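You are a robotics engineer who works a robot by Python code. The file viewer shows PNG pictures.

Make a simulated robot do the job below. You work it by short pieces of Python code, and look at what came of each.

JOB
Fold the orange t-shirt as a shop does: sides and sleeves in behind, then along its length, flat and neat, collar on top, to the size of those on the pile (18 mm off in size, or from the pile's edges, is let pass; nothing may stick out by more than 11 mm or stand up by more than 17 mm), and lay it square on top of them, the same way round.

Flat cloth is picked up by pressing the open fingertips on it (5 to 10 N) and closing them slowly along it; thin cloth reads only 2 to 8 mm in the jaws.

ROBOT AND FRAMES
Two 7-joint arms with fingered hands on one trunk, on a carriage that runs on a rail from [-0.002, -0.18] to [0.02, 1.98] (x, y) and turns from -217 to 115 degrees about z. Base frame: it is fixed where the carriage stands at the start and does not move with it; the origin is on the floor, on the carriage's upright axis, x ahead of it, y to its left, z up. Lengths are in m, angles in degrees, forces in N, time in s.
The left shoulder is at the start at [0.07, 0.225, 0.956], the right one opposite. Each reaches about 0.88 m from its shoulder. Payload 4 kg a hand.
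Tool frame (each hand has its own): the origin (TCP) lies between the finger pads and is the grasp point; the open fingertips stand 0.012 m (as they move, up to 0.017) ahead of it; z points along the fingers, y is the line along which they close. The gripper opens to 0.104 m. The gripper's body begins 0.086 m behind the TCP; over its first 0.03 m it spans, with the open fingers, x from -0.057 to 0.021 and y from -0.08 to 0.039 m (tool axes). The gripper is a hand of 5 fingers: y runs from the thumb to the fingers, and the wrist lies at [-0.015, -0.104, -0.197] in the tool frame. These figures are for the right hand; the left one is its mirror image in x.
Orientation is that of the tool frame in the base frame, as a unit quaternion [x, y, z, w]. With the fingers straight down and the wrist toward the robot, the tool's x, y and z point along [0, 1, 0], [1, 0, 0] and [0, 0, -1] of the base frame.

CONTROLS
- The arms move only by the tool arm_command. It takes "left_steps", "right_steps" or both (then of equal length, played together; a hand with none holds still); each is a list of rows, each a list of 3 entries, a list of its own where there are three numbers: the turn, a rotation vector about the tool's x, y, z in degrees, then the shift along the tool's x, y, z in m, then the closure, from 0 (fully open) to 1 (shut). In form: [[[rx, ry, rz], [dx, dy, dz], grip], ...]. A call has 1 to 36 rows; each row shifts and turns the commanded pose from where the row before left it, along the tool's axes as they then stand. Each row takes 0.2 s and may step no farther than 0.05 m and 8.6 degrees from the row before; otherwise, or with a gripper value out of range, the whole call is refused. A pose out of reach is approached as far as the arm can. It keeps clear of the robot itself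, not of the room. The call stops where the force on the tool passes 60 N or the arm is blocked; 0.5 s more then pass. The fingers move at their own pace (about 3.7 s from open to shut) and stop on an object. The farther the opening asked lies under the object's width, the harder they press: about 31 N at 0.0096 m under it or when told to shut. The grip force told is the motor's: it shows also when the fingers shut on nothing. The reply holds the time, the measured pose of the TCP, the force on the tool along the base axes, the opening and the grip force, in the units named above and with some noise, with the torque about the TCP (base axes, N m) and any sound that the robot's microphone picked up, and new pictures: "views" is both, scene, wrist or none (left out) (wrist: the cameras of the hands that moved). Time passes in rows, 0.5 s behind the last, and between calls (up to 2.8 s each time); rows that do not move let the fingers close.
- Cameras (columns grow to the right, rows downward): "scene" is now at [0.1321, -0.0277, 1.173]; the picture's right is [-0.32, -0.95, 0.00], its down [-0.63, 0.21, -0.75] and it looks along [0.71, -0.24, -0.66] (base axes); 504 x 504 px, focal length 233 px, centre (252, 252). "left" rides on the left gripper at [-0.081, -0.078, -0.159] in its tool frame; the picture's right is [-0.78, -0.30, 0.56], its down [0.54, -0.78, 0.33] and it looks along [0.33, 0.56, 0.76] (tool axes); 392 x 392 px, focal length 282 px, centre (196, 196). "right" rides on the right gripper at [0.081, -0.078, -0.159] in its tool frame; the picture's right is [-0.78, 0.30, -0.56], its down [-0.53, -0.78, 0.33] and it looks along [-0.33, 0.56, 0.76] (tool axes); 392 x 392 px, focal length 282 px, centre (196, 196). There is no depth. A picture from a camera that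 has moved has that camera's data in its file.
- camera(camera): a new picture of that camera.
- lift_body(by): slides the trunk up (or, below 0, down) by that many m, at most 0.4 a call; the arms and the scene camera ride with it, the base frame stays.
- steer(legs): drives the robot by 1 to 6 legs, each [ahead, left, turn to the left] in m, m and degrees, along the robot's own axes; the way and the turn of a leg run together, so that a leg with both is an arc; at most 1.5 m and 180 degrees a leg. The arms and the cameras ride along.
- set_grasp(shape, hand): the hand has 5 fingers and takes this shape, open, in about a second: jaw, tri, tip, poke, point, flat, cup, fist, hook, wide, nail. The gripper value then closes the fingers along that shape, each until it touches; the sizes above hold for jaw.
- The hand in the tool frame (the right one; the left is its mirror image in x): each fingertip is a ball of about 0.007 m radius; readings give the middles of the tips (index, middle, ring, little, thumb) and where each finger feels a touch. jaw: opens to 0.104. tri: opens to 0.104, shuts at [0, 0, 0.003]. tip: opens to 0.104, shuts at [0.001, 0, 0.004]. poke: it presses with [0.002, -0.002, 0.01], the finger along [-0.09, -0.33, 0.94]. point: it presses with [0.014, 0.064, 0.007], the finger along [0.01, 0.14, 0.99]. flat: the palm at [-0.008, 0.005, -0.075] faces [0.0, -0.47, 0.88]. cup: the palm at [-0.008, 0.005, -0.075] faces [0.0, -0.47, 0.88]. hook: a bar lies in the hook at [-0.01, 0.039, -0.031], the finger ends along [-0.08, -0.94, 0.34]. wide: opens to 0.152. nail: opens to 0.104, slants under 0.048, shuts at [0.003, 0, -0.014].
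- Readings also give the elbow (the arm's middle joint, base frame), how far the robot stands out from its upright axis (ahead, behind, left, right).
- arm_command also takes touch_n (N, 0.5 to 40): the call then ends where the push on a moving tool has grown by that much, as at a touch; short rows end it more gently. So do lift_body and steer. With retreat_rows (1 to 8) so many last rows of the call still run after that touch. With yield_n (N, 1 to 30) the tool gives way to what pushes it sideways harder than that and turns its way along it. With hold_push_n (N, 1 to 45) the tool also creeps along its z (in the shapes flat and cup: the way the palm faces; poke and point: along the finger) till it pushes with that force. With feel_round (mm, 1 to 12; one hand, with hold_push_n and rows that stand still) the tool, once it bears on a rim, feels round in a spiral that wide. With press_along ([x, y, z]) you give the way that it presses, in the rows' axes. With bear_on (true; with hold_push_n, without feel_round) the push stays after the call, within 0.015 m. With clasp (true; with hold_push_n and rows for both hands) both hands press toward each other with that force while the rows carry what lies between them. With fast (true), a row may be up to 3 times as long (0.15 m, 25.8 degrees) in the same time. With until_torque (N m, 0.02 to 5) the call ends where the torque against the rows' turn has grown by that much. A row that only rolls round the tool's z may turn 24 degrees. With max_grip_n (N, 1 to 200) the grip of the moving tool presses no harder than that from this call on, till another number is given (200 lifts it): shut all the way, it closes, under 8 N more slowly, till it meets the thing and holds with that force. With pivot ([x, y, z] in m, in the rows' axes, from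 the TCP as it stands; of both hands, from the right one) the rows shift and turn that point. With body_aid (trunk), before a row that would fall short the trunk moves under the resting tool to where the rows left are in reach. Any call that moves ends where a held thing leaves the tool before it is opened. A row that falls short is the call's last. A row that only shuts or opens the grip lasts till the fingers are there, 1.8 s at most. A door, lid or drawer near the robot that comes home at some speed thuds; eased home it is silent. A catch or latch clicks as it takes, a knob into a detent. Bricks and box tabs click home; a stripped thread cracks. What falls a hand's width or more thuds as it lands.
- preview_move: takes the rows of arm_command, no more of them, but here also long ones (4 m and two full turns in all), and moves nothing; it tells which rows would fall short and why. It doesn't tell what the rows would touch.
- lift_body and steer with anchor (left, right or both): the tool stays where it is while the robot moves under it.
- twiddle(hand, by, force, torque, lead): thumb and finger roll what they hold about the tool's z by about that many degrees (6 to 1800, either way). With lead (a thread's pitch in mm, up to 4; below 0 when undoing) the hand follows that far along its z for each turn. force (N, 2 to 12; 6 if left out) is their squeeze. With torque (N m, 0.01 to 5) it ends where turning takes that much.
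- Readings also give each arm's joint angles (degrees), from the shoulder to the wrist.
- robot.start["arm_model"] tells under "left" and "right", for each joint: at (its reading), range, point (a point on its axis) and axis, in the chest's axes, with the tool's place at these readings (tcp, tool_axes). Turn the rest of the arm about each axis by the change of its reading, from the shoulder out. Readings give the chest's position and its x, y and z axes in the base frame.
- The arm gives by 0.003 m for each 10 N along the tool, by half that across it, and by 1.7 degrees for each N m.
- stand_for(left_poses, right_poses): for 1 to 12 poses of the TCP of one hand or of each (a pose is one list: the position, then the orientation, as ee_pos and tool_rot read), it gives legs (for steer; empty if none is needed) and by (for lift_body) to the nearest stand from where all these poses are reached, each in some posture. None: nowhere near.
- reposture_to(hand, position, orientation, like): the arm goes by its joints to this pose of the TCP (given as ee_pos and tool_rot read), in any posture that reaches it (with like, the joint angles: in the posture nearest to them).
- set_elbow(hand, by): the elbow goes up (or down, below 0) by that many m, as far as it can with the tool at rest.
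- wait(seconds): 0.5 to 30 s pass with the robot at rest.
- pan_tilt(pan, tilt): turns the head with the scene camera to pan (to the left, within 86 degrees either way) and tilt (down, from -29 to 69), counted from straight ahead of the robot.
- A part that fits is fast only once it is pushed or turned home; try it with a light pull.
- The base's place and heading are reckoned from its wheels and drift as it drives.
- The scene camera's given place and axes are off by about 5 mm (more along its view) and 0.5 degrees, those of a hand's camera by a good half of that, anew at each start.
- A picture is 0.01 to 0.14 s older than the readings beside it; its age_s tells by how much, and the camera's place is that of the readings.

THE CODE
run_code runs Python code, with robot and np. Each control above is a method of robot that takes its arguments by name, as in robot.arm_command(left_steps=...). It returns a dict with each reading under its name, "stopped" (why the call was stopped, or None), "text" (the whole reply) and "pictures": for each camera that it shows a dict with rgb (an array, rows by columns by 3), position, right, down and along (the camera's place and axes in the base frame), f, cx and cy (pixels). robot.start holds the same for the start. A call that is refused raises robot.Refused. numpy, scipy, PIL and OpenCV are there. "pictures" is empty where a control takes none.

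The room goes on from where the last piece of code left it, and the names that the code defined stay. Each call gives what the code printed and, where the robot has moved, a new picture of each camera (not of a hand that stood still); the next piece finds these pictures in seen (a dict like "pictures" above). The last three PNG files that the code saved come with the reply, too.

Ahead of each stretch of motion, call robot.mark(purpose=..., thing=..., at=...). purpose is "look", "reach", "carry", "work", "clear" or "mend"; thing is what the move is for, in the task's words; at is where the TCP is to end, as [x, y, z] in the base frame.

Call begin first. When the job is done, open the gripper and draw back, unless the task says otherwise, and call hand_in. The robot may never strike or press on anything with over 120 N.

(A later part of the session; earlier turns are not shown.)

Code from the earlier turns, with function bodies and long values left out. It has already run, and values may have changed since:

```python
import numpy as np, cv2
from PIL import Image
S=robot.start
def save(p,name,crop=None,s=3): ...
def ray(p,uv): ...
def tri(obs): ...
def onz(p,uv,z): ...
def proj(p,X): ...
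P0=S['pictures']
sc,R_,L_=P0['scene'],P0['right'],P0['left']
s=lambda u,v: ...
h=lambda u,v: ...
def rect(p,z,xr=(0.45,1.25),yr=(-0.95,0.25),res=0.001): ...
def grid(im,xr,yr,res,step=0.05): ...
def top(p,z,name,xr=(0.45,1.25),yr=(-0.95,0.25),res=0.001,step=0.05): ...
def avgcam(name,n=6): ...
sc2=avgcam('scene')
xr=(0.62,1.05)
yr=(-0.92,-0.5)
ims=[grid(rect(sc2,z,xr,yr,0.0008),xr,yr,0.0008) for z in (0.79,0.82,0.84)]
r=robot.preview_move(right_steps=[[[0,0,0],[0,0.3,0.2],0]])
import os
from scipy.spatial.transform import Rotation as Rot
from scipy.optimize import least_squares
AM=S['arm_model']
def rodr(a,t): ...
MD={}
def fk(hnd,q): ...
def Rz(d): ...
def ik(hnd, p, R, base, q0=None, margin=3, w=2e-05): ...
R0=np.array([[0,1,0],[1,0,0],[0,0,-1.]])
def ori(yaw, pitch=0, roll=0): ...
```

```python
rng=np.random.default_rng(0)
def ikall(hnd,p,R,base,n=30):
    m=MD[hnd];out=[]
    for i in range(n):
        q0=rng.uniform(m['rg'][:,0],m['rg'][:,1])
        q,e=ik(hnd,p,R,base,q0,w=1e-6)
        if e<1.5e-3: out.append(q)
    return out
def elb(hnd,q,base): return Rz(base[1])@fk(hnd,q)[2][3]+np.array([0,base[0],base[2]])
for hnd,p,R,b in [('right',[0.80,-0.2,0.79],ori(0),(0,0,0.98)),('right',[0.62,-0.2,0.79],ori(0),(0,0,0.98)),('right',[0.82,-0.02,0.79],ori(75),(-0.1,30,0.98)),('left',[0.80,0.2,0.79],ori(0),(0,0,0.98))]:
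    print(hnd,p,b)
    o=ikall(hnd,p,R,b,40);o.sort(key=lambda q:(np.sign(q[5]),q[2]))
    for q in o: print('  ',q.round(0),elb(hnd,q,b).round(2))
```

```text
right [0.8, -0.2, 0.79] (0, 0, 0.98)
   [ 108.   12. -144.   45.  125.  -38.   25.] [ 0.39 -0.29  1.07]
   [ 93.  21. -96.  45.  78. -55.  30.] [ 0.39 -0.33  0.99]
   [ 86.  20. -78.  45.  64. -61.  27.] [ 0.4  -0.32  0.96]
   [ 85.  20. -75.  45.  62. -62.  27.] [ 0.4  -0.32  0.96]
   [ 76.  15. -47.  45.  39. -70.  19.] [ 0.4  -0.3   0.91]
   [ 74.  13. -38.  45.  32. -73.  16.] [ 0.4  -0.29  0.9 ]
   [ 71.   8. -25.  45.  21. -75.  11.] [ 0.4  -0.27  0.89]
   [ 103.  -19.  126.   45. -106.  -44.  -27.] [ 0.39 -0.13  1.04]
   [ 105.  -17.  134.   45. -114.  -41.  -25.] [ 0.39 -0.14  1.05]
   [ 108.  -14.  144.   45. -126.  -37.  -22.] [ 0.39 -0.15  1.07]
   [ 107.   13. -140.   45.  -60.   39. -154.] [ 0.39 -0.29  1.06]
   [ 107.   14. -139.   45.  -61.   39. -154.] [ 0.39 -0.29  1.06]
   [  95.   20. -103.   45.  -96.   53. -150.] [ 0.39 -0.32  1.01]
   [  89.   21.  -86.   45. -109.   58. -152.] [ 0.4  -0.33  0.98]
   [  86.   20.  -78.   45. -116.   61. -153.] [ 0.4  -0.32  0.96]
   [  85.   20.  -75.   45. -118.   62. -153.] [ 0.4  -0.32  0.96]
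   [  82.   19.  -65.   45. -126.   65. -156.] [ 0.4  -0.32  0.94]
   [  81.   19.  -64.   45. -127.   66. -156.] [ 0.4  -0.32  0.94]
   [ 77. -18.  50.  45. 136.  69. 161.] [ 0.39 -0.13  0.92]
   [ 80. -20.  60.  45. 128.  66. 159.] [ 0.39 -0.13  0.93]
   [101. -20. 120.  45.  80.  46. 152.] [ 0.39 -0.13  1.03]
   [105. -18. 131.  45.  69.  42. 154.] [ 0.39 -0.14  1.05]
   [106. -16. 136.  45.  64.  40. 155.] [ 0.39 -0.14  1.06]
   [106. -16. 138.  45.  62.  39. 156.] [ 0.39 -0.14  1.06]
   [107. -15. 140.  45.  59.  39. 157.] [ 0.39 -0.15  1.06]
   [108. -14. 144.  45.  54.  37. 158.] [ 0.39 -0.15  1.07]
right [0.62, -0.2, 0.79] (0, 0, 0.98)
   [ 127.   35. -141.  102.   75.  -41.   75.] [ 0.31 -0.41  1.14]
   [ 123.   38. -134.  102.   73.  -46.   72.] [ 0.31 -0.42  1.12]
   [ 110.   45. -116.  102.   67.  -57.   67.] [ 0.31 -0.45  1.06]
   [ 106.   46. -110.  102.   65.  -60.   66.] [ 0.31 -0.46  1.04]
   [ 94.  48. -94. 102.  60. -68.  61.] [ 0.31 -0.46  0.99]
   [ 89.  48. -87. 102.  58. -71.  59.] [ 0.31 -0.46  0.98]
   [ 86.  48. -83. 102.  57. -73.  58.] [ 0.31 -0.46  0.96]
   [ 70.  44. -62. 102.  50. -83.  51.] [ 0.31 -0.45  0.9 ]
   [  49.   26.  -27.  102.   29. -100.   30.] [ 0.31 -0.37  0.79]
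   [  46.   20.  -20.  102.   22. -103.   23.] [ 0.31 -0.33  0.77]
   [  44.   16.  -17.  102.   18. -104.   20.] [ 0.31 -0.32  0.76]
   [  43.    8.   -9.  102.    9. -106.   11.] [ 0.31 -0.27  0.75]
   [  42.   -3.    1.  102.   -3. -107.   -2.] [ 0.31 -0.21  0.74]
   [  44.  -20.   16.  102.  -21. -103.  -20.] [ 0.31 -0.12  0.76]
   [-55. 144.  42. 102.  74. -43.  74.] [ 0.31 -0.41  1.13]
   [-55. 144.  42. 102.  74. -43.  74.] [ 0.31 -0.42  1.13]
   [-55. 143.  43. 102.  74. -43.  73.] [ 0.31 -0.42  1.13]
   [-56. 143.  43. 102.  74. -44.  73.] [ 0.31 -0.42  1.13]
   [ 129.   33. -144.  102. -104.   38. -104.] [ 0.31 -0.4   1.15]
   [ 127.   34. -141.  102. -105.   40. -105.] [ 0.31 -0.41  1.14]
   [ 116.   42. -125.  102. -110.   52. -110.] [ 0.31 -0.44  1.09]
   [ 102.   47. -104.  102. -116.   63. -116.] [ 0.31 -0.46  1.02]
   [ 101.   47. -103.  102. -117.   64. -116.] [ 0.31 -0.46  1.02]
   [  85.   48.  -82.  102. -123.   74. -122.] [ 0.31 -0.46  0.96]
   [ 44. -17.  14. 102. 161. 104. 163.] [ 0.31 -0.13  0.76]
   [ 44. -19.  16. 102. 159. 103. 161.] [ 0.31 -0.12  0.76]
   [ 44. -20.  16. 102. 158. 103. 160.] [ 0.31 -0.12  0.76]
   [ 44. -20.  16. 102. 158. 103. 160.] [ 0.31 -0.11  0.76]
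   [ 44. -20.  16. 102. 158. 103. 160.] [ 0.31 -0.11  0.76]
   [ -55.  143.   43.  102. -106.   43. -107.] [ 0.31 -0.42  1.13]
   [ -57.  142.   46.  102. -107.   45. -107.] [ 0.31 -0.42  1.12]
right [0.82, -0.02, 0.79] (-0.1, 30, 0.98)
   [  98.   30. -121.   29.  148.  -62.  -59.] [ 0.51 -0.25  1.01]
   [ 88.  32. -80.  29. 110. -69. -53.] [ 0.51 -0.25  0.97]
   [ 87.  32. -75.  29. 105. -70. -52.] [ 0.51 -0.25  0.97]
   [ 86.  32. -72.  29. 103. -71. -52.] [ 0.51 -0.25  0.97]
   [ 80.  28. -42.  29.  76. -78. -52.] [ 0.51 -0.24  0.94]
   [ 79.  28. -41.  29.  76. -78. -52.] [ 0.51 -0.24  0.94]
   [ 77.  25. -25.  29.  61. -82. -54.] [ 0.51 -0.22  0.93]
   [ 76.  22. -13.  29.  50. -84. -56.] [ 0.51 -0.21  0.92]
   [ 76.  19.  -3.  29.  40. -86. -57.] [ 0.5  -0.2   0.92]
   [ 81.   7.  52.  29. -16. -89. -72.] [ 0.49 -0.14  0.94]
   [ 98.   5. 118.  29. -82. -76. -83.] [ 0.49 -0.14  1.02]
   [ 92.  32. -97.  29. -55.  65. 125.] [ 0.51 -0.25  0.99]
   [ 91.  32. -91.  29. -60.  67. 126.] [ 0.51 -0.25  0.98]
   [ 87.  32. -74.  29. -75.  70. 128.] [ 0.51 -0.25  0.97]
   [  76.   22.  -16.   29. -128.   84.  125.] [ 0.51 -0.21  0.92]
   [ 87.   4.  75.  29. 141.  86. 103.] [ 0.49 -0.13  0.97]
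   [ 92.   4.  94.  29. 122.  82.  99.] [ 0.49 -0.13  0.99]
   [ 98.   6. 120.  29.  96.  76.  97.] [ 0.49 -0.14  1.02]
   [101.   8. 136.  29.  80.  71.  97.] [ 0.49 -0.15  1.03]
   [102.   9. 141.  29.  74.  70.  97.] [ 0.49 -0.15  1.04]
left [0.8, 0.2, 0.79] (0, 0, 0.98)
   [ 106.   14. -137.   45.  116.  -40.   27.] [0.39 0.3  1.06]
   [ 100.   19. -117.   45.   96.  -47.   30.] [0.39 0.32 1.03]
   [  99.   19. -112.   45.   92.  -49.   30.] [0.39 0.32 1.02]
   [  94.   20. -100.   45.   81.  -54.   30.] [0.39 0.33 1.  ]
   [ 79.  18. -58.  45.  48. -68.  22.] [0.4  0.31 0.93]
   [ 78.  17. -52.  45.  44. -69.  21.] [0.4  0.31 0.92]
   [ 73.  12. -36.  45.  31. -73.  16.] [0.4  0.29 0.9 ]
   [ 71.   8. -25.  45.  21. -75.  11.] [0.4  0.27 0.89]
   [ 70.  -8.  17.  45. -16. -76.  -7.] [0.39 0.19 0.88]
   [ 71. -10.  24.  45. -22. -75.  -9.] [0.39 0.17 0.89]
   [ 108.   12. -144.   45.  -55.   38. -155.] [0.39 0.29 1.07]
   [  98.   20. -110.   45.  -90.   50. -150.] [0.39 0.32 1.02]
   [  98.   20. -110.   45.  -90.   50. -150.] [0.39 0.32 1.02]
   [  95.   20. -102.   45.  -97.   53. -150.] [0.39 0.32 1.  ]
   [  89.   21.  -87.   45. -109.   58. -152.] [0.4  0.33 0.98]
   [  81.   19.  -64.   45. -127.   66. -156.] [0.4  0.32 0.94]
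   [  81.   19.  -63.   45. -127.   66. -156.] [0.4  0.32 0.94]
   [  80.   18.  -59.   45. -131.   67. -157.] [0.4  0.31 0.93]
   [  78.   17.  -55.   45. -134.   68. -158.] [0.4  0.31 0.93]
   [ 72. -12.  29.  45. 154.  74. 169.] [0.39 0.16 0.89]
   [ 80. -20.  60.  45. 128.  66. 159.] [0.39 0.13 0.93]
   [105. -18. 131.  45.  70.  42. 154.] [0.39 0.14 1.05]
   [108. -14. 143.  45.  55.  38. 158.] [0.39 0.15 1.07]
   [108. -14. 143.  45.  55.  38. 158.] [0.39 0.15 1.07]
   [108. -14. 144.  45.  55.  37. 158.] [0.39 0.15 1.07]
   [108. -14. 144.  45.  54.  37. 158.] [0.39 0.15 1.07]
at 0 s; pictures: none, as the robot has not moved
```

```python
QN={'left':np.array([95,20,-95,70,70,-60,40.]),'right':np.array([95,30,-95,70,70,-60,40.])}
def chk(hnd,p,R,b,q0=None):
    q,e=ik(hnd,p,R,b,QN[hnd] if q0 is None else q0);return q,e
for th in (0,10,15,20,25):
  for cz in (0.956,1.02):
    b=(-0.18,th,cz);print(b)
    for nm,hnd,p,R in [('a','left',[0.648,-0.078,0.795],ori(81)),('b','left',[0.45,0.03,0.80],ori(75)),('c','right',[0.82,-0.06,0.795],ori(75)),('c15','right',[0.82,-0.06,0.795],ori(75,0,15))]:
        q,e=chk(hnd,p,R,b);print('   ',nm,q.round(0),round(e,4),elb(hnd,q,b).round(2))
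for uv in [(400,338),(440,378),(350,278)]: print(onz(sc,uv,0).round(3))
print('blue table',[onz(sc,uv,0.78).round(3) for uv in [(94,175),(42,300)]],'white',[onz(sc,uv,0.78).round(3) for uv in [(103,177),(60,301)]])
print(tri([(sc,(94,175)),(L_,h(395,323))]))
```

```text
(-0.18, 0, 0.956)
    a [  99.    6. -100.   60.   75. -111.  129.] 0.0 [0.41 0.06 1.01]
    b [ 115.   37. -111.  121.   89. -109.  153.] 0.0 [0.33 0.23 1.07]
    c [ 90. -15. -70.   7. 100. -55. -59.] 0.079 [ 0.39 -0.3   0.96]
    c15 [ 90. -17. -75.   7.  98. -49. -63.] 0.0513 [ 0.39 -0.28  0.96]
(-0.18, 0, 1.02)
    a [  93.    6. -101.   60.   71. -108.  132.] 0.0 [0.41 0.06 1.03]
    b [ 102.   38. -108.  122.   78. -110.  156.] 0.0 [0.35 0.24 1.07]
    c [ 85. -16. -71.   7. 100. -51. -62.] 0.0799 [ 0.39 -0.3   1.  ]
    c15 [ 85. -17. -72.   7.  95. -45. -65.] 0.0524 [ 0.39 -0.28  1.  ]
(-0.18, 10, 0.956)
    a [  97.  -12.  -99.   41.   71. -108.  118.] 0.0 [0.37 0.02 1.  ]
    b [ 113.   24. -108.  113.   87. -107.  148.] 0.0 [0.3  0.22 1.07]
    c [ 91.  -5. -74.   7. 105. -61. -59.] 0.0504 [ 0.43 -0.28  0.97]
    c15 [ 91.  -7. -75.   7.  99. -56. -62.] 0.0219 [ 0.43 -0.27  0.97]
(-0.18, 10, 1.02)
    a [  91.  -12. -101.   41.   68. -104.  121.] 0.0 [0.37 0.02 1.02]
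    b [ 101.   25. -106.  113.   77. -109.  151.] 0.0 [0.32 0.23 1.07]
    c [ 86.  -5. -75.   7. 106. -57. -61.] 0.0508 [ 0.43 -0.28  1.  ]
    c15 [ 86.  -7. -72.   7.  95. -51. -65.] 0.0223 [ 0.43 -0.27  1.  ]
(-0.18, 15, 0.956)
    a [  94.  -20.  -90.   33.   59. -108.  112.] 0.0053 [0.35 0.01 0.98]
    b [ 111.   18. -106.  108.   86. -106.  145.] 0.0 [0.28 0.22 1.07]
    c [ 92.   1. -75.   7. 105. -64. -59.] 0.0366 [ 0.45 -0.28  0.97]
    c15 [ 92.  -2. -76.   7. 100. -59. -62.] 0.0077 [ 0.45 -0.26  0.97]
(-0.18, 15, 1.02)
    a [  87.  -20.  -90.   33.   55. -104.  115.] 0.005 [0.35 0.01 1.  ]
    b [ 100.   18. -104.  109.   76. -108.  147.] 0.0 [0.3  0.23 1.07]
    c [ 86.   0. -72.   7. 103. -60. -61.] 0.0368 [ 0.45 -0.28  1.  ]
    c15 [ 86.  -2. -74.   7.  98. -54. -65.] 0.0078 [ 0.45 -0.26  1.  ]
(-0.18, 20, 0.956)
    a [  94.  -20.  -90.   40.   61. -104.  115.] 0.0262 [0.33 0.04 0.98]
    b [ 110.   12. -104.  104.   84. -106.  142.] 0.0 [0.27 0.21 1.07]
    c [ 92.   6. -77.   7. 108. -68. -59.] 0.0233 [ 0.47 -0.27  0.97]
    c15 [ 90.  13. -74.  26.  93. -60. -52.] 0.0001 [ 0.48 -0.3   0.96]
(-0.18, 20, 1.02)
    a [  87.  -20.  -90.   40.   55. -101.  117.] 0.0259 [0.33 0.04 1.  ]
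    b [  99.   12. -103.  104.   74. -108.  144.] 0.0 [0.28 0.22 1.07]
    c [ 87.   6. -78.   7. 110. -63. -62.] 0.0233 [ 0.47 -0.27  1.  ]
    c15 [ 84.  13. -74.  26.  93. -55. -54.] 0.0001 [ 0.48 -0.31  0.99]
(-0.18, 25, 0.956)
    a [  95.  -20.  -90.   47.   61. -100.  117.] 0.0481 [0.31 0.06 0.98]
    b [ 108.    6. -102.   99.   83. -106.  138.] 0.0 [0.25 0.21 1.06]
    c [ 92.  12. -73.   7. 104. -71. -59.] 0.0106 [ 0.49 -0.26  0.97]
    c15 [ 89.  25. -77.  40.  92. -59. -44.] 0.0 [ 0.5  -0.34  0.95]
(-0.18, 25, 1.02)
    a [ 87. -20. -90.  47.  55. -98. 119.] 0.0478 [0.31 0.06 1.  ]
    b [  98.    6. -102.  100.   73. -107.  141.] 0.0 [0.27 0.21 1.06]
    c [ 87.  12. -78.   7. 110. -66. -62.] 0.0104 [ 0.49 -0.26  1.01]
    c15 [ 83.  25. -77.  40.  92. -54. -45.] 0.0 [ 0.5  -0.34  0.99]
[ 0.477 -0.981  0.   ]
[ 0.257 -1.005  0.   ]
[ 0.927 -0.993  0.   ]
blue table [array([1.205, 0.286, 0.78 ]), array([0.55 , 0.288, 0.78 ])] white [array([1.172, 0.249, 0.78 ]), array([0.535, 0.252, 0.78 ])]
(array([1.20487845, 0.28918351, 0.78092981]), [np.float64(0.003049033168785396), np.float64(0.003049033168785347)])
at 0 s; pictures: none, as the robot has not moved
```

```python
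robot.mark(purpose="reach",thing="orange t-shirt",at=[0.648,-0.078,0.80])
r=robot.steer(legs=[[0,-0.175,8]])
print(r['text'])
```

```text
clock: 2.0
left_ee_pos: [0.4972, -0.0352, 1.0967]
left_tool_rot: [0.655, 0.755, -0.001, 0.0]
left_wrist_force: [0.1, 0.0, -0.1]
left_wrist_torque: [0.01, 0.0, 0.01]
left_width: 0.1035
left_grasp_force: 0.0
left_shape: jaw
left_fingertips: [[-0.006, 0.058, 0.0032], [0.0115, 0.0588, 0.0039], [0.0273, 0.0604, -0.0001], [0.0434, 0.0571, -0.019], [-0.0003, -0.0592, 0.0023]]
left_joint angles: [128.4, 26.0, -80.8, 89.0, -88.8, 99.8, -116.8]
left_elbow: [0.26, 0.221, 1.154]
right_ee_pos: [0.546, -0.4723, 1.0173]
right_tool_rot: [0.655, 0.755, 0.0, 0.0]
right_wrist_force: [0.1, 0.1, 0.0]
right_wrist_torque: [-0.02, 0.02, 0.0]
right_width: 0.1038
right_grasp_force: 0.0
right_shape: jaw
right_fingertips: [[0.0067, 0.0584, 0.0029], [-0.0117, 0.0597, 0.0033], [-0.0281, 0.0593, 0.0], [-0.0443, 0.0573, -0.0194], [0.0007, -0.0589, 0.0022]]
right_joint angles: [108.6, 68.8, -65.3, 102.3, -94.9, 98.6, -148.3]
right_elbow: [0.272, -0.678, 1.009]
trunk travel left (down, up): [-0.451, 0.489]
robot x, y, heading: [0.0015, -0.1747, 8.0]
stands out: [0.59, 0.23, 2.37, 0.61]
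chest position: [-0.0013, -0.1756, 0.9562]
chest axes: [[0.99, 0.1409, 0.0], [-0.1409, 0.99, -0.0003], [-0.0001, 0.0003, 1.0]]
head pan, tilt: [-18.7, 41.5]
at 2 s; pictures: scene, right, left
```

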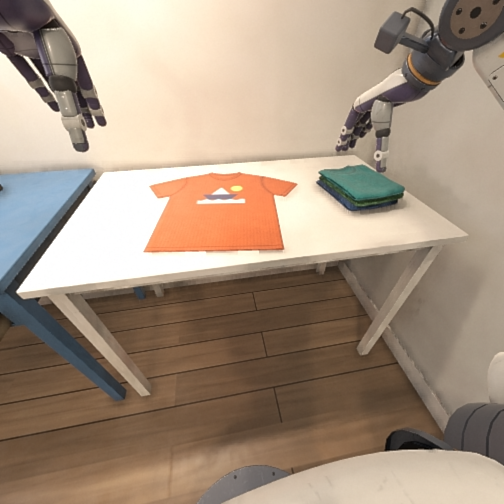

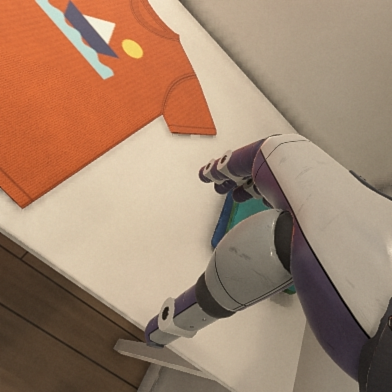

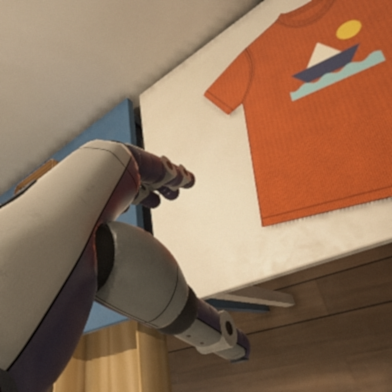

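```python
P1={k:avgcam(k,4) for k in ('scene','right','left')}
ST=r
def base_of(r): return (r['robot x, y, heading'][1],r['robot x, y, heading'][2],r['chest position'][2])
def quat(R): return Rot.from_matrix(R).as_quat().tolist()
b=base_of(r)
pt=[0.60,-0.70,1.06];Rr=ori(-12)
q,e=chk('right',pt,Rr,b);print(q.round(0),e,elb('right',q,b))
# predicted view of the pile corners
def handcam(hnd,p,R):
    sg=1 if hnd=='right' else -1
    return dict(position=np.array(p)+R@np.array([0.081*sg,-0.078,-0.159]),right=R@np.array([-0.78,0.30*sg,-0.56*sg]),down=R@np.array([-0.53*sg,-0.78,0.33]),along=R@np.array([-0.33*sg,0.56,0.76]),f=282.5,cx=196,cy=196)
c=handcam('right',pt,Rr)
for X in [(0.69,-0.60,0.78),(0.71,-0.81,0.83),(0.93,-0.57,0.83),(0.96,-0.78,0.83)]: print(proj(c,X).round(0))
pt=[0.60,-0.74,1.06];Rr=ori(-18);c=handcam('right',pt,Rr)
q,e=chk('right',pt,Rr,b);print(q.round(0),e,elb('right',q,b))
for X in [(0.69,-0.60,0.78),(0.71,-0.81,0.83),(0.93,-0.57,0.83),(0.96,-0.78,0.83)]: print(proj(c,X).round(0))
```

```text
[126.  68. -83.  64.  75. -96.  10.] 6.312528628603431e-06 [ 0.25664471 -0.67788249  1.0428531 ]
[ 35. 205.]
[180. 228.]
[78. 61.]
[187. 110.]
[128.  68. -84.  57.  71. -95.   9.] 7.084500057850002e-06 [ 0.25748434 -0.67588405  1.04786031]
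[ -9. 203.]
[153. 214.]
[24. 41.]
[153.  89.]
at 2 s; pictures: none, as the robot has not moved
```

```python
pt=[0.60,-0.715,1.06];Rr=ori(-12)
q,e=chk('right',pt,Rr,b)
robot.mark(purpose="look",thing="pile of t-shirts",at=pt)
r=robot.reposture_to(hand='right',position=pt,orientation=quat(Rr),like=q.tolist())
print(r['text']);ST=r
P2={k:avgcam(k,6) for k in ('scene','right')}
save(P2['right'],'a.png',(0,0,260,280),4)
save(P2['scene'],'b.png',(305,150,415,220),12)
```

```text
clock: 7.2
left_ee_pos: [0.4978, -0.0358, 1.0969]
left_tool_rot: [0.655, 0.755, -0.001, 0.001]
left_wrist_force: [0.2, -0.1, -0.1]
left_wrist_torque: [0.01, 0.01, 0.01]
left_width: 0.1035
left_grasp_force: 0.0
left_shape: jaw
left_fingertips: [[-0.006, 0.058, 0.0032], [0.0115, 0.0588, 0.0039], [0.0273, 0.0604, -0.0001], [0.0434, 0.0571, -0.019], [-0.0003, -0.0592, 0.0023]]
left_joint angles: [128.4, 26.0, -80.8, 88.9, -88.9, 99.8, -116.9]
left_elbow: [0.26, 0.221, 1.154]
right_ee_pos: [0.6003, -0.7154, 1.0601]
right_tool_rot: [0.776, 0.631, 0.0, -0.001]
right_wrist_force: [0.2, 0.0, 0.0]
right_wrist_torque: [-0.02, 0.03, 0.0]
right_width: 0.1038
right_grasp_force: 0.0
right_shape: jaw
right_fingertips: [[0.0067, 0.0584, 0.0029], [-0.0117, 0.0597, 0.0033], [-0.0281, 0.0593, 0.0], [-0.0443, 0.0573, -0.0194], [0.0007, -0.0589, 0.0022]]
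right_joint angles: [123.0, 67.8, -77.0, 60.1, 72.1, -97.1, 6.3]
right_elbow: [0.263, -0.676, 1.04]
trunk travel left (down, up): [-0.451, 0.489]
robot x, y, heading: [0.0015, -0.1749, 8.0]
stands out: [0.59, 0.23, 2.37, 0.69]
chest position: [-0.0013, -0.1762, 0.9561]
chest axes: [[0.99, 0.1409, 0.0001], [-0.1409, 0.99, 0.0001], [-0.0001, -0.0001, 1.0]]
head pan, tilt: [-18.7, 41.5]
at 7 s; pictures: scene, right, a.png, b.png
```

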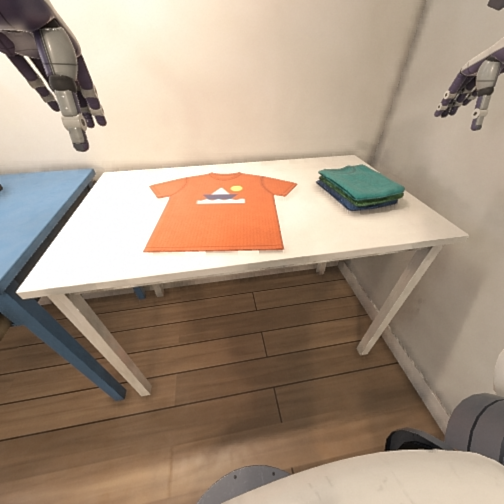

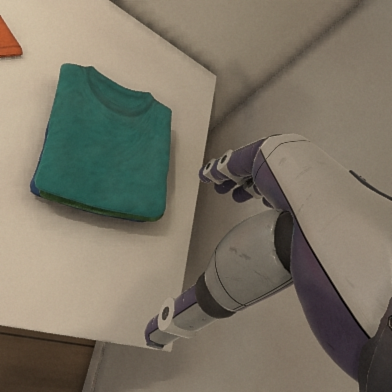

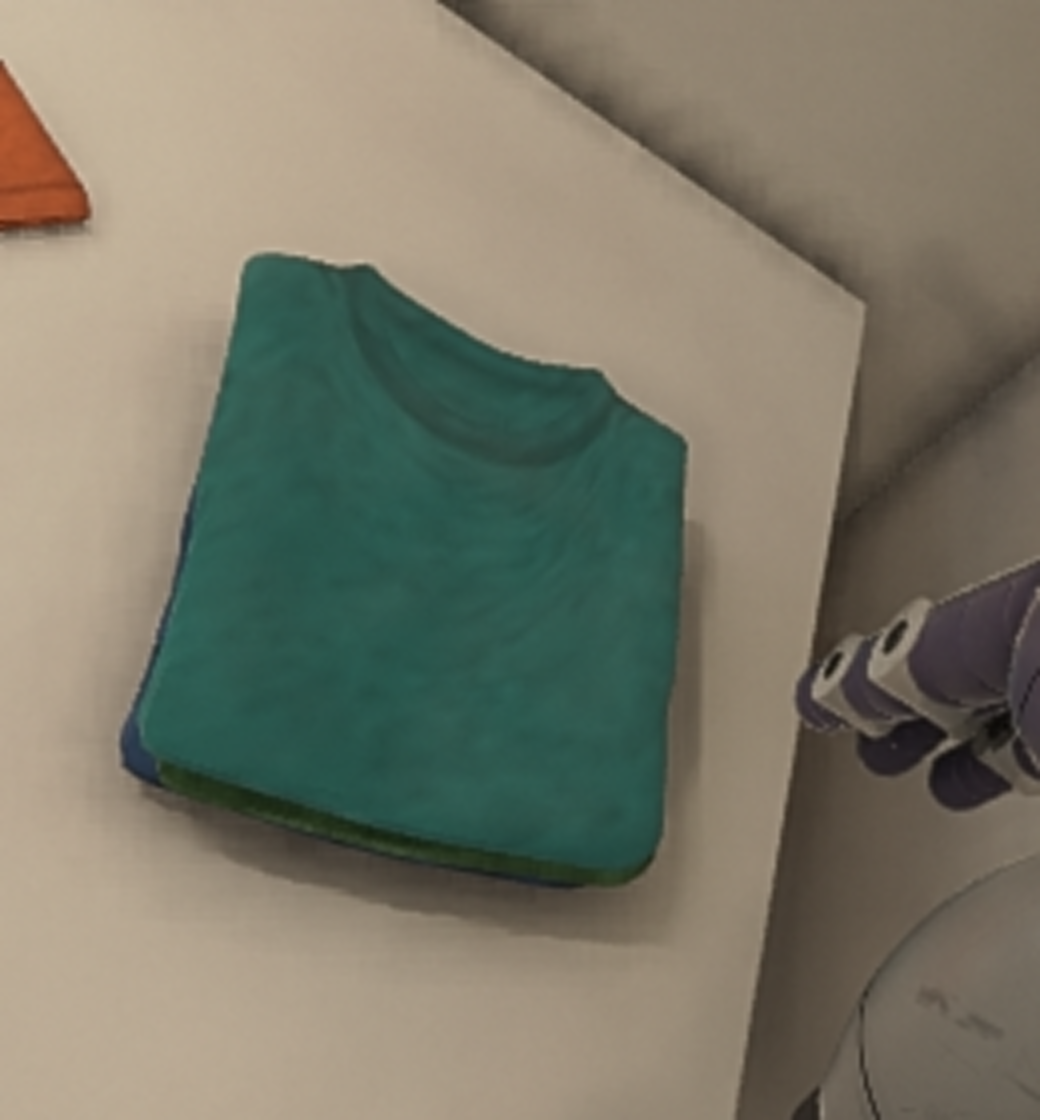

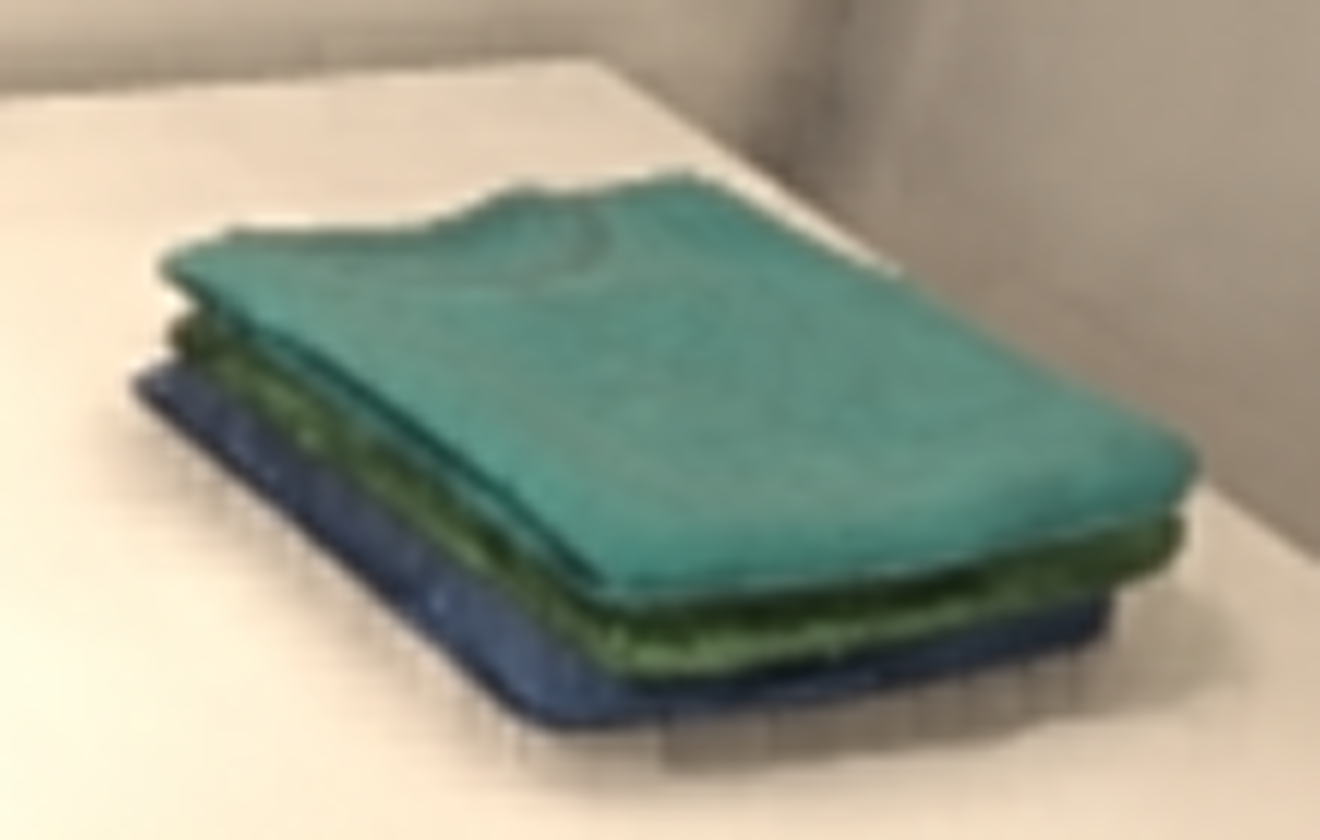

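```python
IM=[('scene',P0['scene']),('right',P0['right']),('left',P0['left']),('scene',P2['scene']),('right',P1['right']),('left',P1['left']),('right',P2['right'])]
feats={'hemR':(0.569,-0.347),'hemL':(0.617,0.007),'pitR':(0.858,-0.395),'pitL':(0.904,-0.039),'slRlow':(0.842,-0.43),'slRtop':(0.928,-0.506),'slLlow':(0.897,-0.001),'slLtop':(1.005,0.043),
'sail':(0.945,-0.22),'sun':(0.928,-0.274),'bowR':(0.884,-0.274),'bowL':(0.902,-0.15),'wvL':(0.843,-0.129),'wvR':(0.82,-0.287),'colR':(1.08,-0.303),'colL':(1.087,-0.195),
'tFR':(0.532,-0.868),'tBR':(1.18,-0.878),'tBL':(1.178,0.25),'tFL':(0.532,0.252)}
def patch(p,c,z,half=0.045,res=0.001):
    return rect(p,z,(c[0]-half,c[0]+half-1e-9),(c[1]-half,c[1]+half-1e-9),res)
rows=[]
for k,c in feats.items():
    rows.append(np.vstack([cv2.resize(patch(p,c,0.782)[:90,:90],(78,78)) for _,p in IM]))
Image.fromarray(np.hstack(rows)).save('a.png')
```

```text
at 7 s; pictures: a.png
```

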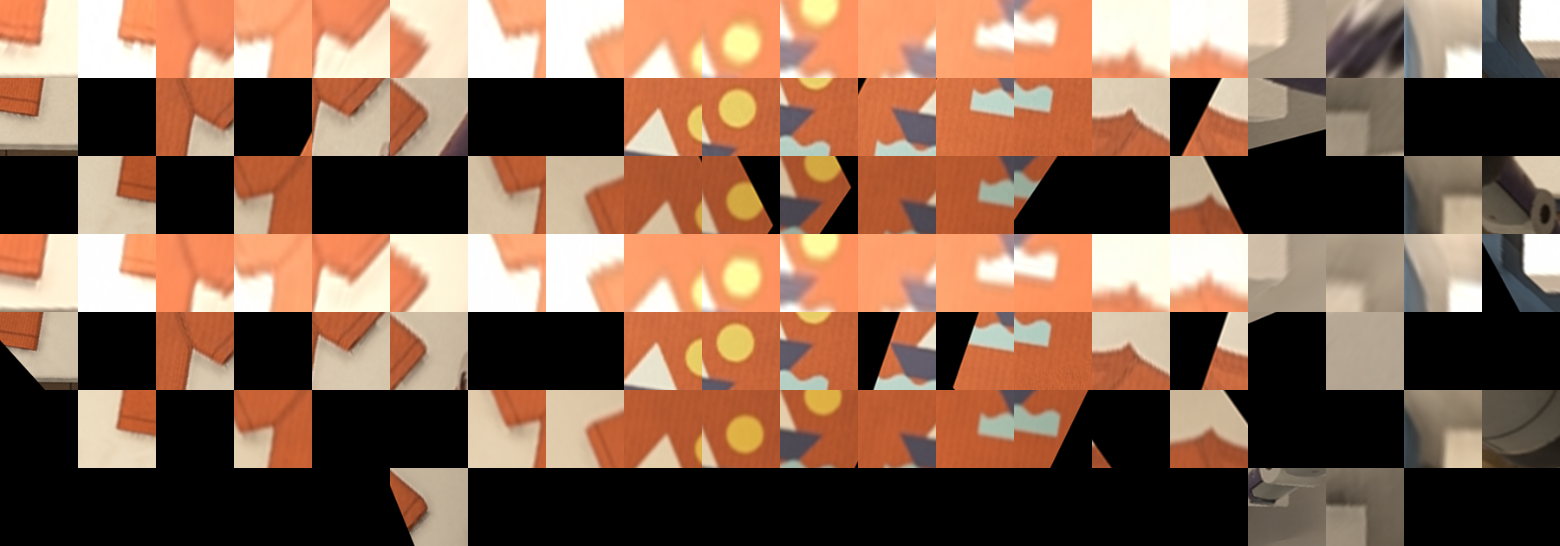

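```python
def chan(im,k):
    f=im.astype(np.float32)+1
    if k[0]=='t': return f.mean(2)
    if k in('sail','sun','wvL','wvR'): return f[...,1]/f[...,0]
    if k in('bowR','bowL'): return f[...,2]/f[...,0]
    return f[...,2]/f[...,0]
valid={'hemR':[1,0,3,4],'hemL':[2,0,3,5],'pitR':[1,0,3,4],'pitL':[2,0,3,5],'slRlow':[1,0,3,4],'slRtop':[4,0,3,1,6],'slLlow':[2,0,3,5],'slLtop':[2,0,3,5],
'sail':[1,0,2,3,4,5],'sun':[1,0,3,4,5],'bowR':[1,0,3,4,5],'bowL':[1,0,2,3,5],'wvL':[1,0,2,3,5],'wvR':[1,0,3,4,5],'colR':[1,0,3,4],'colL':[5,0,3],'tFR':[1,0,3],'tBR':[1,3,6],'tBL':[2,0,3,5]}
OBS=[]
for k,ids in valid.items():
    c=np.array(feats[k]);ref=IM[ids[0]][1]
    if ids[0] in(1,4) and k[0]!='t': c=c+np.array([0.010*(c[0]-0.55)/0.35,0.003])
    T=cv2.GaussianBlur(chan(patch(ref,c,0.782,0.022),k),(0,0),1.5)
    out=[]
    for i in ids:
        I=cv2.GaussianBlur(chan(patch(IM[i][1],c,0.782,0.055),k),(0,0),1.0)
        m=cv2.matchTemplate(I,T,cv2.TM_CCOEFF_NORMED);_,mv,_,(u,v)=cv2.minMaxLoc(m)
        dx=-(v-33)*0.001;dy=-(u-33)*0.001
        out.append((i,round(mv,2),round(dx*1000),round(dy*1000)))
        if mv>0.8: OBS.append((k,i,proj(IM[i][1],[c[0]+dx,c[1]+dy,0.782])))
    print(k,out)
def corr(p,d):
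    C=np.array([p['right'],p['down'],p['along']]).T
    U,_,Vt=np.linalg.svd(C);C=U@Vt
    C2=C@Rot.from_rotvec(d[3:]).as_matrix()
    q=dict(p);q['position']=np.array(p['position'])+C@d[:3];q['right'],q['down'],q['along']=C2.T;return q
names=list(valid)
def unpack(x):
    return dict(scene=x[:6],right=x[6:12],left=x[12:18]),x[18],x[19:22],x[22:].reshape(-1,3)
def resid(x,zprior=None):
    D,z,od,X=unpack(x);rs=[]
    cams=[]
    for i,(n,p) in enumerate(IM):
        q=corr(p,D[n])
        if i<3:
            Rm=Rz(np.degrees(od[2]))
            for kk in('right','down','along','position'): q[kk]=Rm@q[kk]
            q['position']=q['position']+np.array([od[0],od[1],0])
        cams.append(q)
    for k,i,uv in OBS: rs+=list((proj(cams[i],X[names.index(k)])-uv)/0.5)
    for j,k in enumerate(names): rs.append((X[j,2]-(z-0.003 if k[0]=='t' else z))/0.001)
    for n,sp,sa in(('scene',0.004,0.4),('right',0.002,0.25),('left',0.002,0.25)):
        rs+=list(D[n][:3]/np.array([sp,sp,1.5*sp]))+list(D[n][3:]/np.radians(sa))
    rs+=list(od/np.array([0.002,0.003,np.radians(0.3)]))
    if zprior: rs.append((z-zprior)/0.0007)
    return np.array(rs)
x0=np.r_[np.zeros(18),0.782,np.zeros(3),np.array([[*feats[k],0.782] for k in names]).ravel()]
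sol=least_squares(resid,x0,loss='soft_l1')
D,zs,od,X=unpack(sol.x)
for n in D: print(n,(D[n][:3]*1000).round(1),np.degrees(D[n][3:]).round(2))
print(zs,od,np.sqrt(np.mean(sol.fun[:2*len(OBS)]**2))*0.5)
for k,xx in zip(names,X): print(k,xx.round(4))
```

```text
hemR [(1, 1.0, 0, 0), (0, 0.99, -8, -2), (3, 0.99, -9, -3), (4, 0.99, 0, 1)]
hemL [(2, 1.0, 0, 0), (0, 0.99, 0, -1), (3, 1.0, 0, -4), (5, 1.0, 1, 0)]
pitR [(1, 1.0, 0, 0), (0, 0.97, -10, -2), (3, 0.98, -11, -3), (4, 0.99, -1, 2)]
pitL [(2, 1.0, 0, 0), (0, 0.99, -2, 2), (3, 0.99, -2, -1), (5, 1.0, 1, 0)]
slRlow [(1, 1.0, 0, 0), (0, 0.99, -9, -2), (3, 0.99, -10, -3), (4, 1.0, -1, 2)]
slRtop [(4, 1.0, 0, 0), (0, 0.98, -12, -1), (3, 0.99, -12, -2), (1, 1.0, 1, -2), (6, 0.99, -2, -2)]
slLlow [(2, 1.0, 0, 0), (0, 1.0, -1, 1), (3, 1.0, -1, -1), (5, 1.0, 1, 0)]
slLtop [(2, 1.0, 0, 0), (0, 0.99, -4, -1), (3, 0.99, -4, -3), (5, 1.0, 1, -1)]
sail [(1, 1.0, 0, 0), (0, 0.99, -12, -6), (2, 1.0, -16, -9), (3, 0.99, -12, -7), (4, 1.0, 0, 2), (5, 1.0, -15, -9)]
sun [(1, 1.0, 0, 0), (0, 0.98, -14, -5), (3, 0.98, -15, -5), (4, 0.99, 0, 2), (5, 0.99, -16, -9)]
bowR [(1, 1.0, 0, 0), (0, 0.93, -15, -1), (3, 0.93, -15, -2), (4, 1.0, 0, 2), (5, 1.0, -15, -8)]
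bowL [(1, 1.0, 0, 0), (0, 0.95, -17, -10), (2, 1.0, -16, -10), (3, 0.96, -16, -10), (5, 1.0, -16, -10)]
wvL [(1, 1.0, 0, 0), (0, 0.98, -15, -5), (2, 1.0, -15, -9), (3, 0.98, -15, -7), (5, 1.0, -14, -9)]
wvR [(1, 1.0, 0, 0), (0, 1.0, -14, -5), (3, 1.0, -15, -6), (4, 1.0, 0, 2), (5, 0.74, -13, -4)]
colR [(1, 1.0, 0, 0), (0, 0.98, -20, -3), (3, 0.98, -19, -4), (4, 1.0, 0, 2)]
colL [(5, 1.0, 0, 0), (0, 0.99, -3, 4), (3, 0.99, -3, 2)]
tFR [(1, 0.99, 1, 0), (0, 0.97, -7, 1), (3, 0.97, -5, 0)]
tBR [(1, 1.0, 0, 0), (3, 0.96, -18, 7), (6, 0.97, -4, 3)]
tBL [(2, 1.0, 0, 0), (0, 0.97, -10, -3), (3, 0.97, -7, -7), (5, 0.98, 1, -2)]
scene [-1.2 -2.2 -8.1] [-0.28 -0.08  0.29]
right [-0.3  4.5 -1.5] [-0.48 -0.21 -0.06]
left [-0.7 -0.3  5.1] [ 0.05 -0.22 -0.05]
0.7811778709340913 [ 4.95338031e-04 -1.53160723e-04 -8.15800456e-05] 0.18976596765206008
hemR [ 0.5618 -0.3463  0.7809]
hemL [0.6214 0.0103 0.7809]
pitR [ 0.8551 -0.394   0.7813]
pitL [ 0.9081 -0.035   0.7812]
slRlow [ 0.8388 -0.4288  0.7814]
slRtop [ 0.9269 -0.5064  0.7807]
slLlow [0.9011 0.003  0.7814]
slLtop [1.0093 0.0463 0.7811]
sail [ 0.9437 -0.2213  0.7815]
sun [ 0.9257 -0.2747  0.7814]
bowR [ 0.8821 -0.274   0.7808]
bowL [ 0.899  -0.1526  0.7817]
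wvL [ 0.8404 -0.1306  0.7813]
wvR [ 0.8167 -0.2873  0.7813]
colR [ 1.079  -0.3036  0.781 ]
colL [ 1.0897 -0.1903  0.7811]
tFR [ 0.5245 -0.8739  0.7781]
tBR [ 1.1632 -0.8754  0.7783]
tBL [1.1884 0.2555 0.7782]
at 7 s; pictures: none, as the robot has not moved
```

```python
def C(n,p): return corr(p,D[n])
s2=C('scene',P2['scene']);r2=C('right',P2['right'])
f12=lambda u,v:(305+u/12,150+v/12);f4=lambda u,v:(u/4,v/4)
for k,a,b_ in [('colL',(235,230),(368,264)),('colR',(525,188),(598,369)),('shR',(690,176),(688,443)),('shL',(165,262),(248,256)),('neck',(545,287),(480,452))]:
    X,e=tri([(s2,f12(*a)),(r2,f4(*b_))]);print(k,X.round(4),np.round(e,4))
xr=(0.64,1.0);yr=(-0.86,-0.52)
Image.fromarray(np.hstack([grid(rect(p,0.828,xr,yr,0.0005),xr,yr,0.0005,0.02) for p in (r2,s2)])).save('a.png')
xr=(0.5,1.15);yr=(-0.58,0.12)
A=rect(C('left',P1['left']),0.781,xr,yr,0.0007);B=rect(C('right',P0['right']),0.781,xr,yr,0.0007)
M=np.where((np.arange(A.shape[1])[None,:,None]<480)&(A.sum(2,keepdims=True)>0)|(B.sum(2,keepdims=True)==0),A,B)
Image.fromarray(grid(M,xr,yr,0.0007)).save('b.png')
```

```text
colL [ 0.9232 -0.6068  0.8288] [0.0014 0.0014]
colR [ 0.9375 -0.7114  0.8287] [0.0021 0.0021]
shR [ 0.9226 -0.7602  0.8333] [0.0003 0.0003]
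shL [ 0.8892 -0.5684  0.8355] [0.001 0.001]
neck [ 0.8568 -0.6737  0.8331] [0.0022 0.0022]
at 7 s; pictures: a.png, b.png
```

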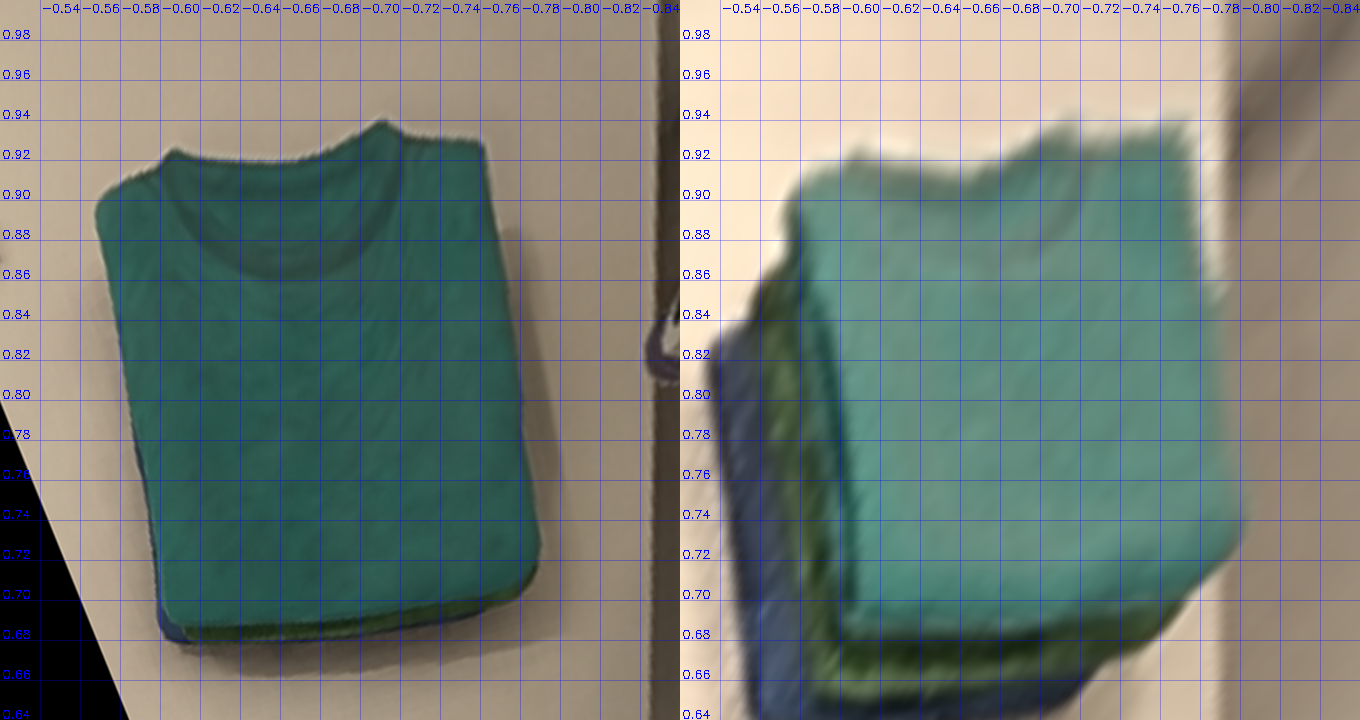

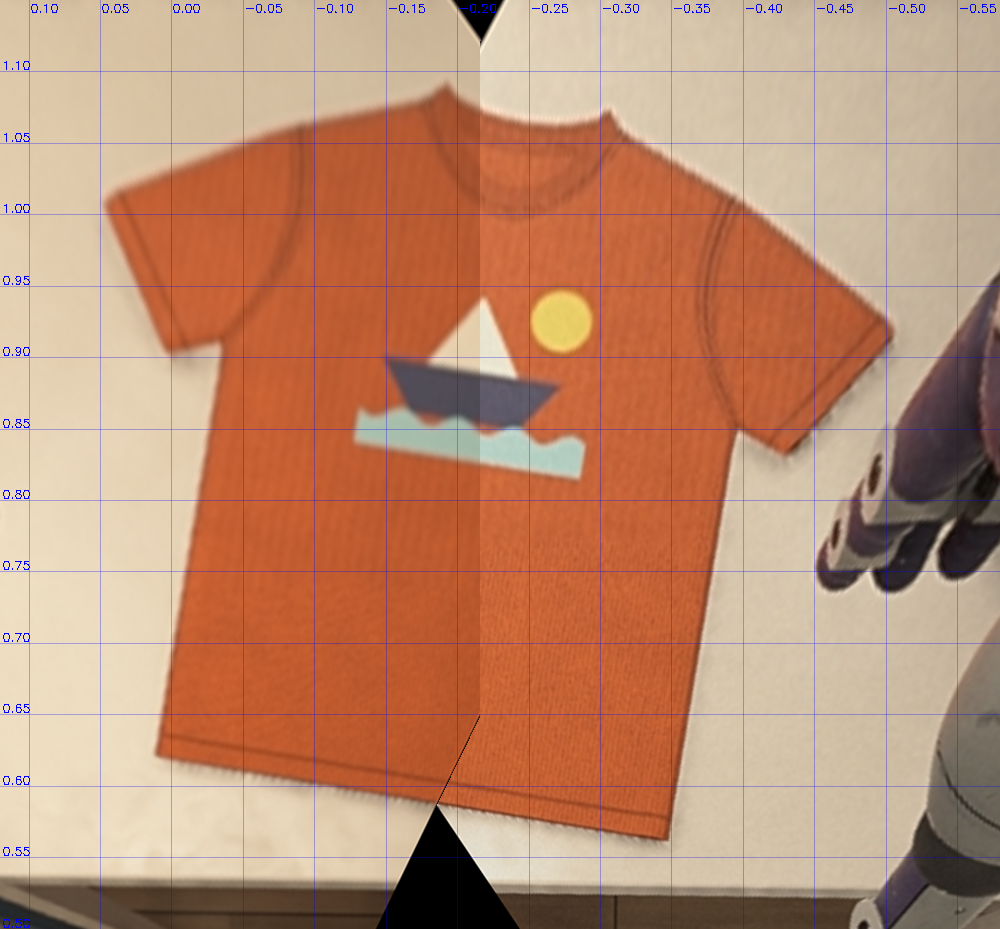

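```python
print(robot.preview_move(left_steps=[[[0,0,-60],[0,0.1,0],0]])['text'])
def pose(r,hnd): return np.array(r[hnd+'_ee_pos'],float),Rot.from_quat(r[hnd+'_tool_rot']).as_matrix()
p,R=pose(ST,'left');R2=R@Rot.from_rotvec([0,0,-60],degrees=True).as_matrix()
tip=np.array(ST['left_fingertips'][0])
print('shift in old axes',(p+R@[0,0.1,0]+R2@tip).round(3),'in new axes',(p+R2@[0,0.1,0]+R2@tip).round(3))
print(ST['left_ee_pos'],ST['left_tool_rot'])
```

```text
every row is in reach
left fingertips at the last pose, as now bent (base frame): [[0.623, 0.03, 1.094], [0.608, 0.037, 1.093], [0.593, 0.045, 1.097], [0.578, 0.047, 1.116], [0.574, -0.076, 1.095]]
shift in old axes [0.624 0.03  1.094] in new axes [0.562 0.109 1.093]
[0.4978, -0.0358, 1.0969] [0.655, 0.755, -0.001, 0.001]
at 7 s; pictures: scene
```

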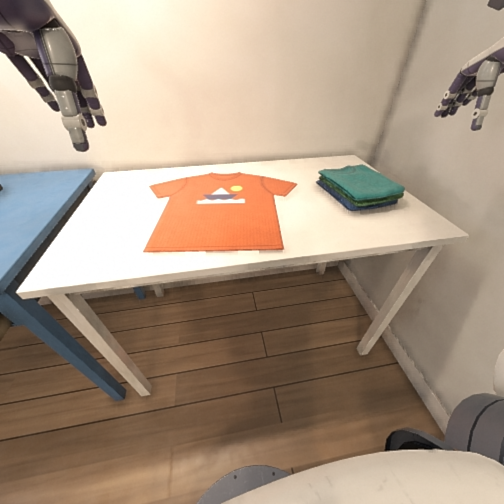

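```python
from scipy.spatial.transform import Slerp
from scipy.interpolate import PchipInterpolator
def to_rows(p,R,poses):
    rows=[]
    for (p2,R2,g) in poses:
        rows.append([Rot.from_matrix(R.T@R2).as_rotvec(degrees=True).tolist(),(R.T@(np.array(p2)-p)).tolist(),float(g)]);p,R=np.array(p2),R2
    return rows
def spline(keys,ts,n,ease=True):
    # keys: list of (p,R,g) incl. start; ts: their times 0..1
    u=np.linspace(0,1,n+1)[1:]
    if ease: u=0.5*u+0.5*(3*u**2-2*u**3)
    P=PchipInterpolator(ts,np.array([k[0] for k in keys]))(u)
    Rs=Slerp(ts,Rot.from_matrix([k[1] for k in keys]))(np.clip(u,0,1)).as_matrix()
    G=np.interp(u,ts,[k[2] for k in keys])
    return list(zip(P,Rs,G))
def rowmax(rows): return round(max(np.linalg.norm(x[0]) for x in rows),1),round(max(np.linalg.norm(x[1]) for x in rows),4)
def brief(r,hs=('left','right')):
    print('t',r['clock'],'stopped:',r['stopped'],'base',r['robot x, y, heading'],r['chest position'][2])
    for hnd in hs:
        p,R=pose(r,hnd)
        print(hnd,p,'yaw %.1f'%np.degrees(np.arctan2(R[1,1],R[0,1])),'z',R[:,2].round(3),'F',r[hnd+'_wrist_force'],'T',r[hnd+'_wrist_torque'],'w',r[hnd+'_width'],'gf',r[hnd+'_grasp_force'],'q',r[hnd+'_joint angles'])
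        print('    tips',r[hnd+'_fingertips'])
    for k in r:
        if 'touch' in k or 'sound' in k or 'feel' in k or 'mean' in k: print('   ',k,r[k])
O=np.array([0.5915,-0.1685,0]);ang=-9.4
es=Rz(ang)@[1,0,0];et=Rz(ang)@[0,1,0]
PL=O+0.035*es+0.099*et;print(PL)
q=np.array(ST['left_joint angles'])
for p,yaw,bb in [([*PL[:2],0.79],80.6,(-0.175,8,0.956)),([0.46,0.0,0.81],78,(-0.175,8,0.956)),([0.42,0.08,0.81],78,(-0.1,22,0.956)),([0.42,0.12,1.0],60,(-0.1,22,0.956)),([0.48,0.15,1.16],22,(-0.1,22,0.956)),([0.5,0.1,1.0],0,(-0.1,0,0.956)),([0.79,0.1,0.79],0,(-0.1,0,0.956)),([0.6,0.1,0.79],0,(-0.1,0,0.956)),([0.77,0.1,0.96],0,(-0.1,0,0.956))]:
    q,e=ik('left',p,ori(yaw),bb,q);print(p,yaw,q.round(0),round(e,4))
p,R=pose(ST,'left')
ps=spline([(p,R,0),(np.array([0.61,-0.065,0.93]),ori(62),0.4),(np.array([*PL[:2],0.825]),ori(80.6),0.5)],[0,0.65,1],13)
rows=to_rows(p,R,ps);print(rowmax(rows));print(robot.preview_move(left_steps=rows)['text'])
```

```text
[ 0.6421993  -0.07654576  0.        ]
[np.float64(0.6421992959181646), np.float64(-0.07654576467936682), 0.79] 80.6 [  99.   -8. -103.   48. -104.  107.  -57.] 0.0
[0.46, 0.0, 0.81] 78 [ 110.   21. -103.  108.  -90.  112.  -28.] 0.0
[0.42, 0.08, 0.81] 78 [ 110.    7. -100.  105.  -91.  110.  -31.] 0.0
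[0.42, 0.12, 1.0] 60 [128.  18. -91. 100. -86. 112. -66.] 0.0
[0.48, 0.15, 1.16] 22 [ 133.   17.  -82.   70.  -88.  101. -127.] 0.0
[0.5, 0.1, 1.0] 0 [ 123.   52.  -85.  111.  -92.   92. -121.] 0.0
[0.79, 0.1, 0.79] 0 [  95.   23.  -95.   49. -103.   58. -148.] 0.0
[0.6, 0.1, 0.79] 0 [  98.   50.  -95.  107. -117.   70. -118.] 0.0
[0.77, 0.1, 0.96] 0 [ 107.   20.  -85.   43. -102.   75. -156.] 0.0
(np.float64(8.0), np.float64(0.0297))
every row is in reach
left fingertips at the last pose, as now bent (base frame): [[0.657, -0.02, 0.822], [0.64, -0.016, 0.821], [0.624, -0.012, 0.825], [0.608, -0.013, 0.844], [0.632, -0.134, 0.823]]
at 7 s; pictures: scene
```

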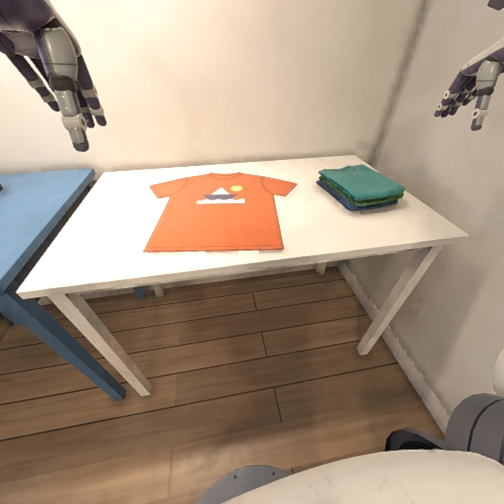

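```python
robot.mark(purpose="reach",thing="orange t-shirt",at=[PL[0],PL[1],0.795])
r=robot.arm_command(left_steps=rows,views='both');ST=r;brief(r,('left',))
pl=C('left',r['pictures']['left'])
xr=(0.52,0.80);yr=(-0.2,0.08)
Image.fromarray(grid(rect(pl,0.781,xr,yr,0.0003),xr,yr,0.0003,0.02)).save('a.png')
```

```text
t 10.3 stopped: None base [0.0015, -0.1749, 8.0] 0.9563
left [ 0.642  -0.0761  0.8243] yaw 80.5 z [ 0.002 -0.    -1.   ] F [0.1, -0.1, 0.0] T [0.01, 0.0, 0.01] w 0.0525 gf 0.0 q [101.8, -8.1, -101.0, 46.3, -104.2, 109.6, -59.8]
    tips [[-0.0061, 0.0328, 0.0036], [0.0109, 0.0329, 0.0048], [0.0273, 0.0338, 0.0004], [0.0425, 0.0357, -0.013], [-0.0002, -0.0339, 0.0029]]
at 10 s; pictures: scene, left, a.png
```

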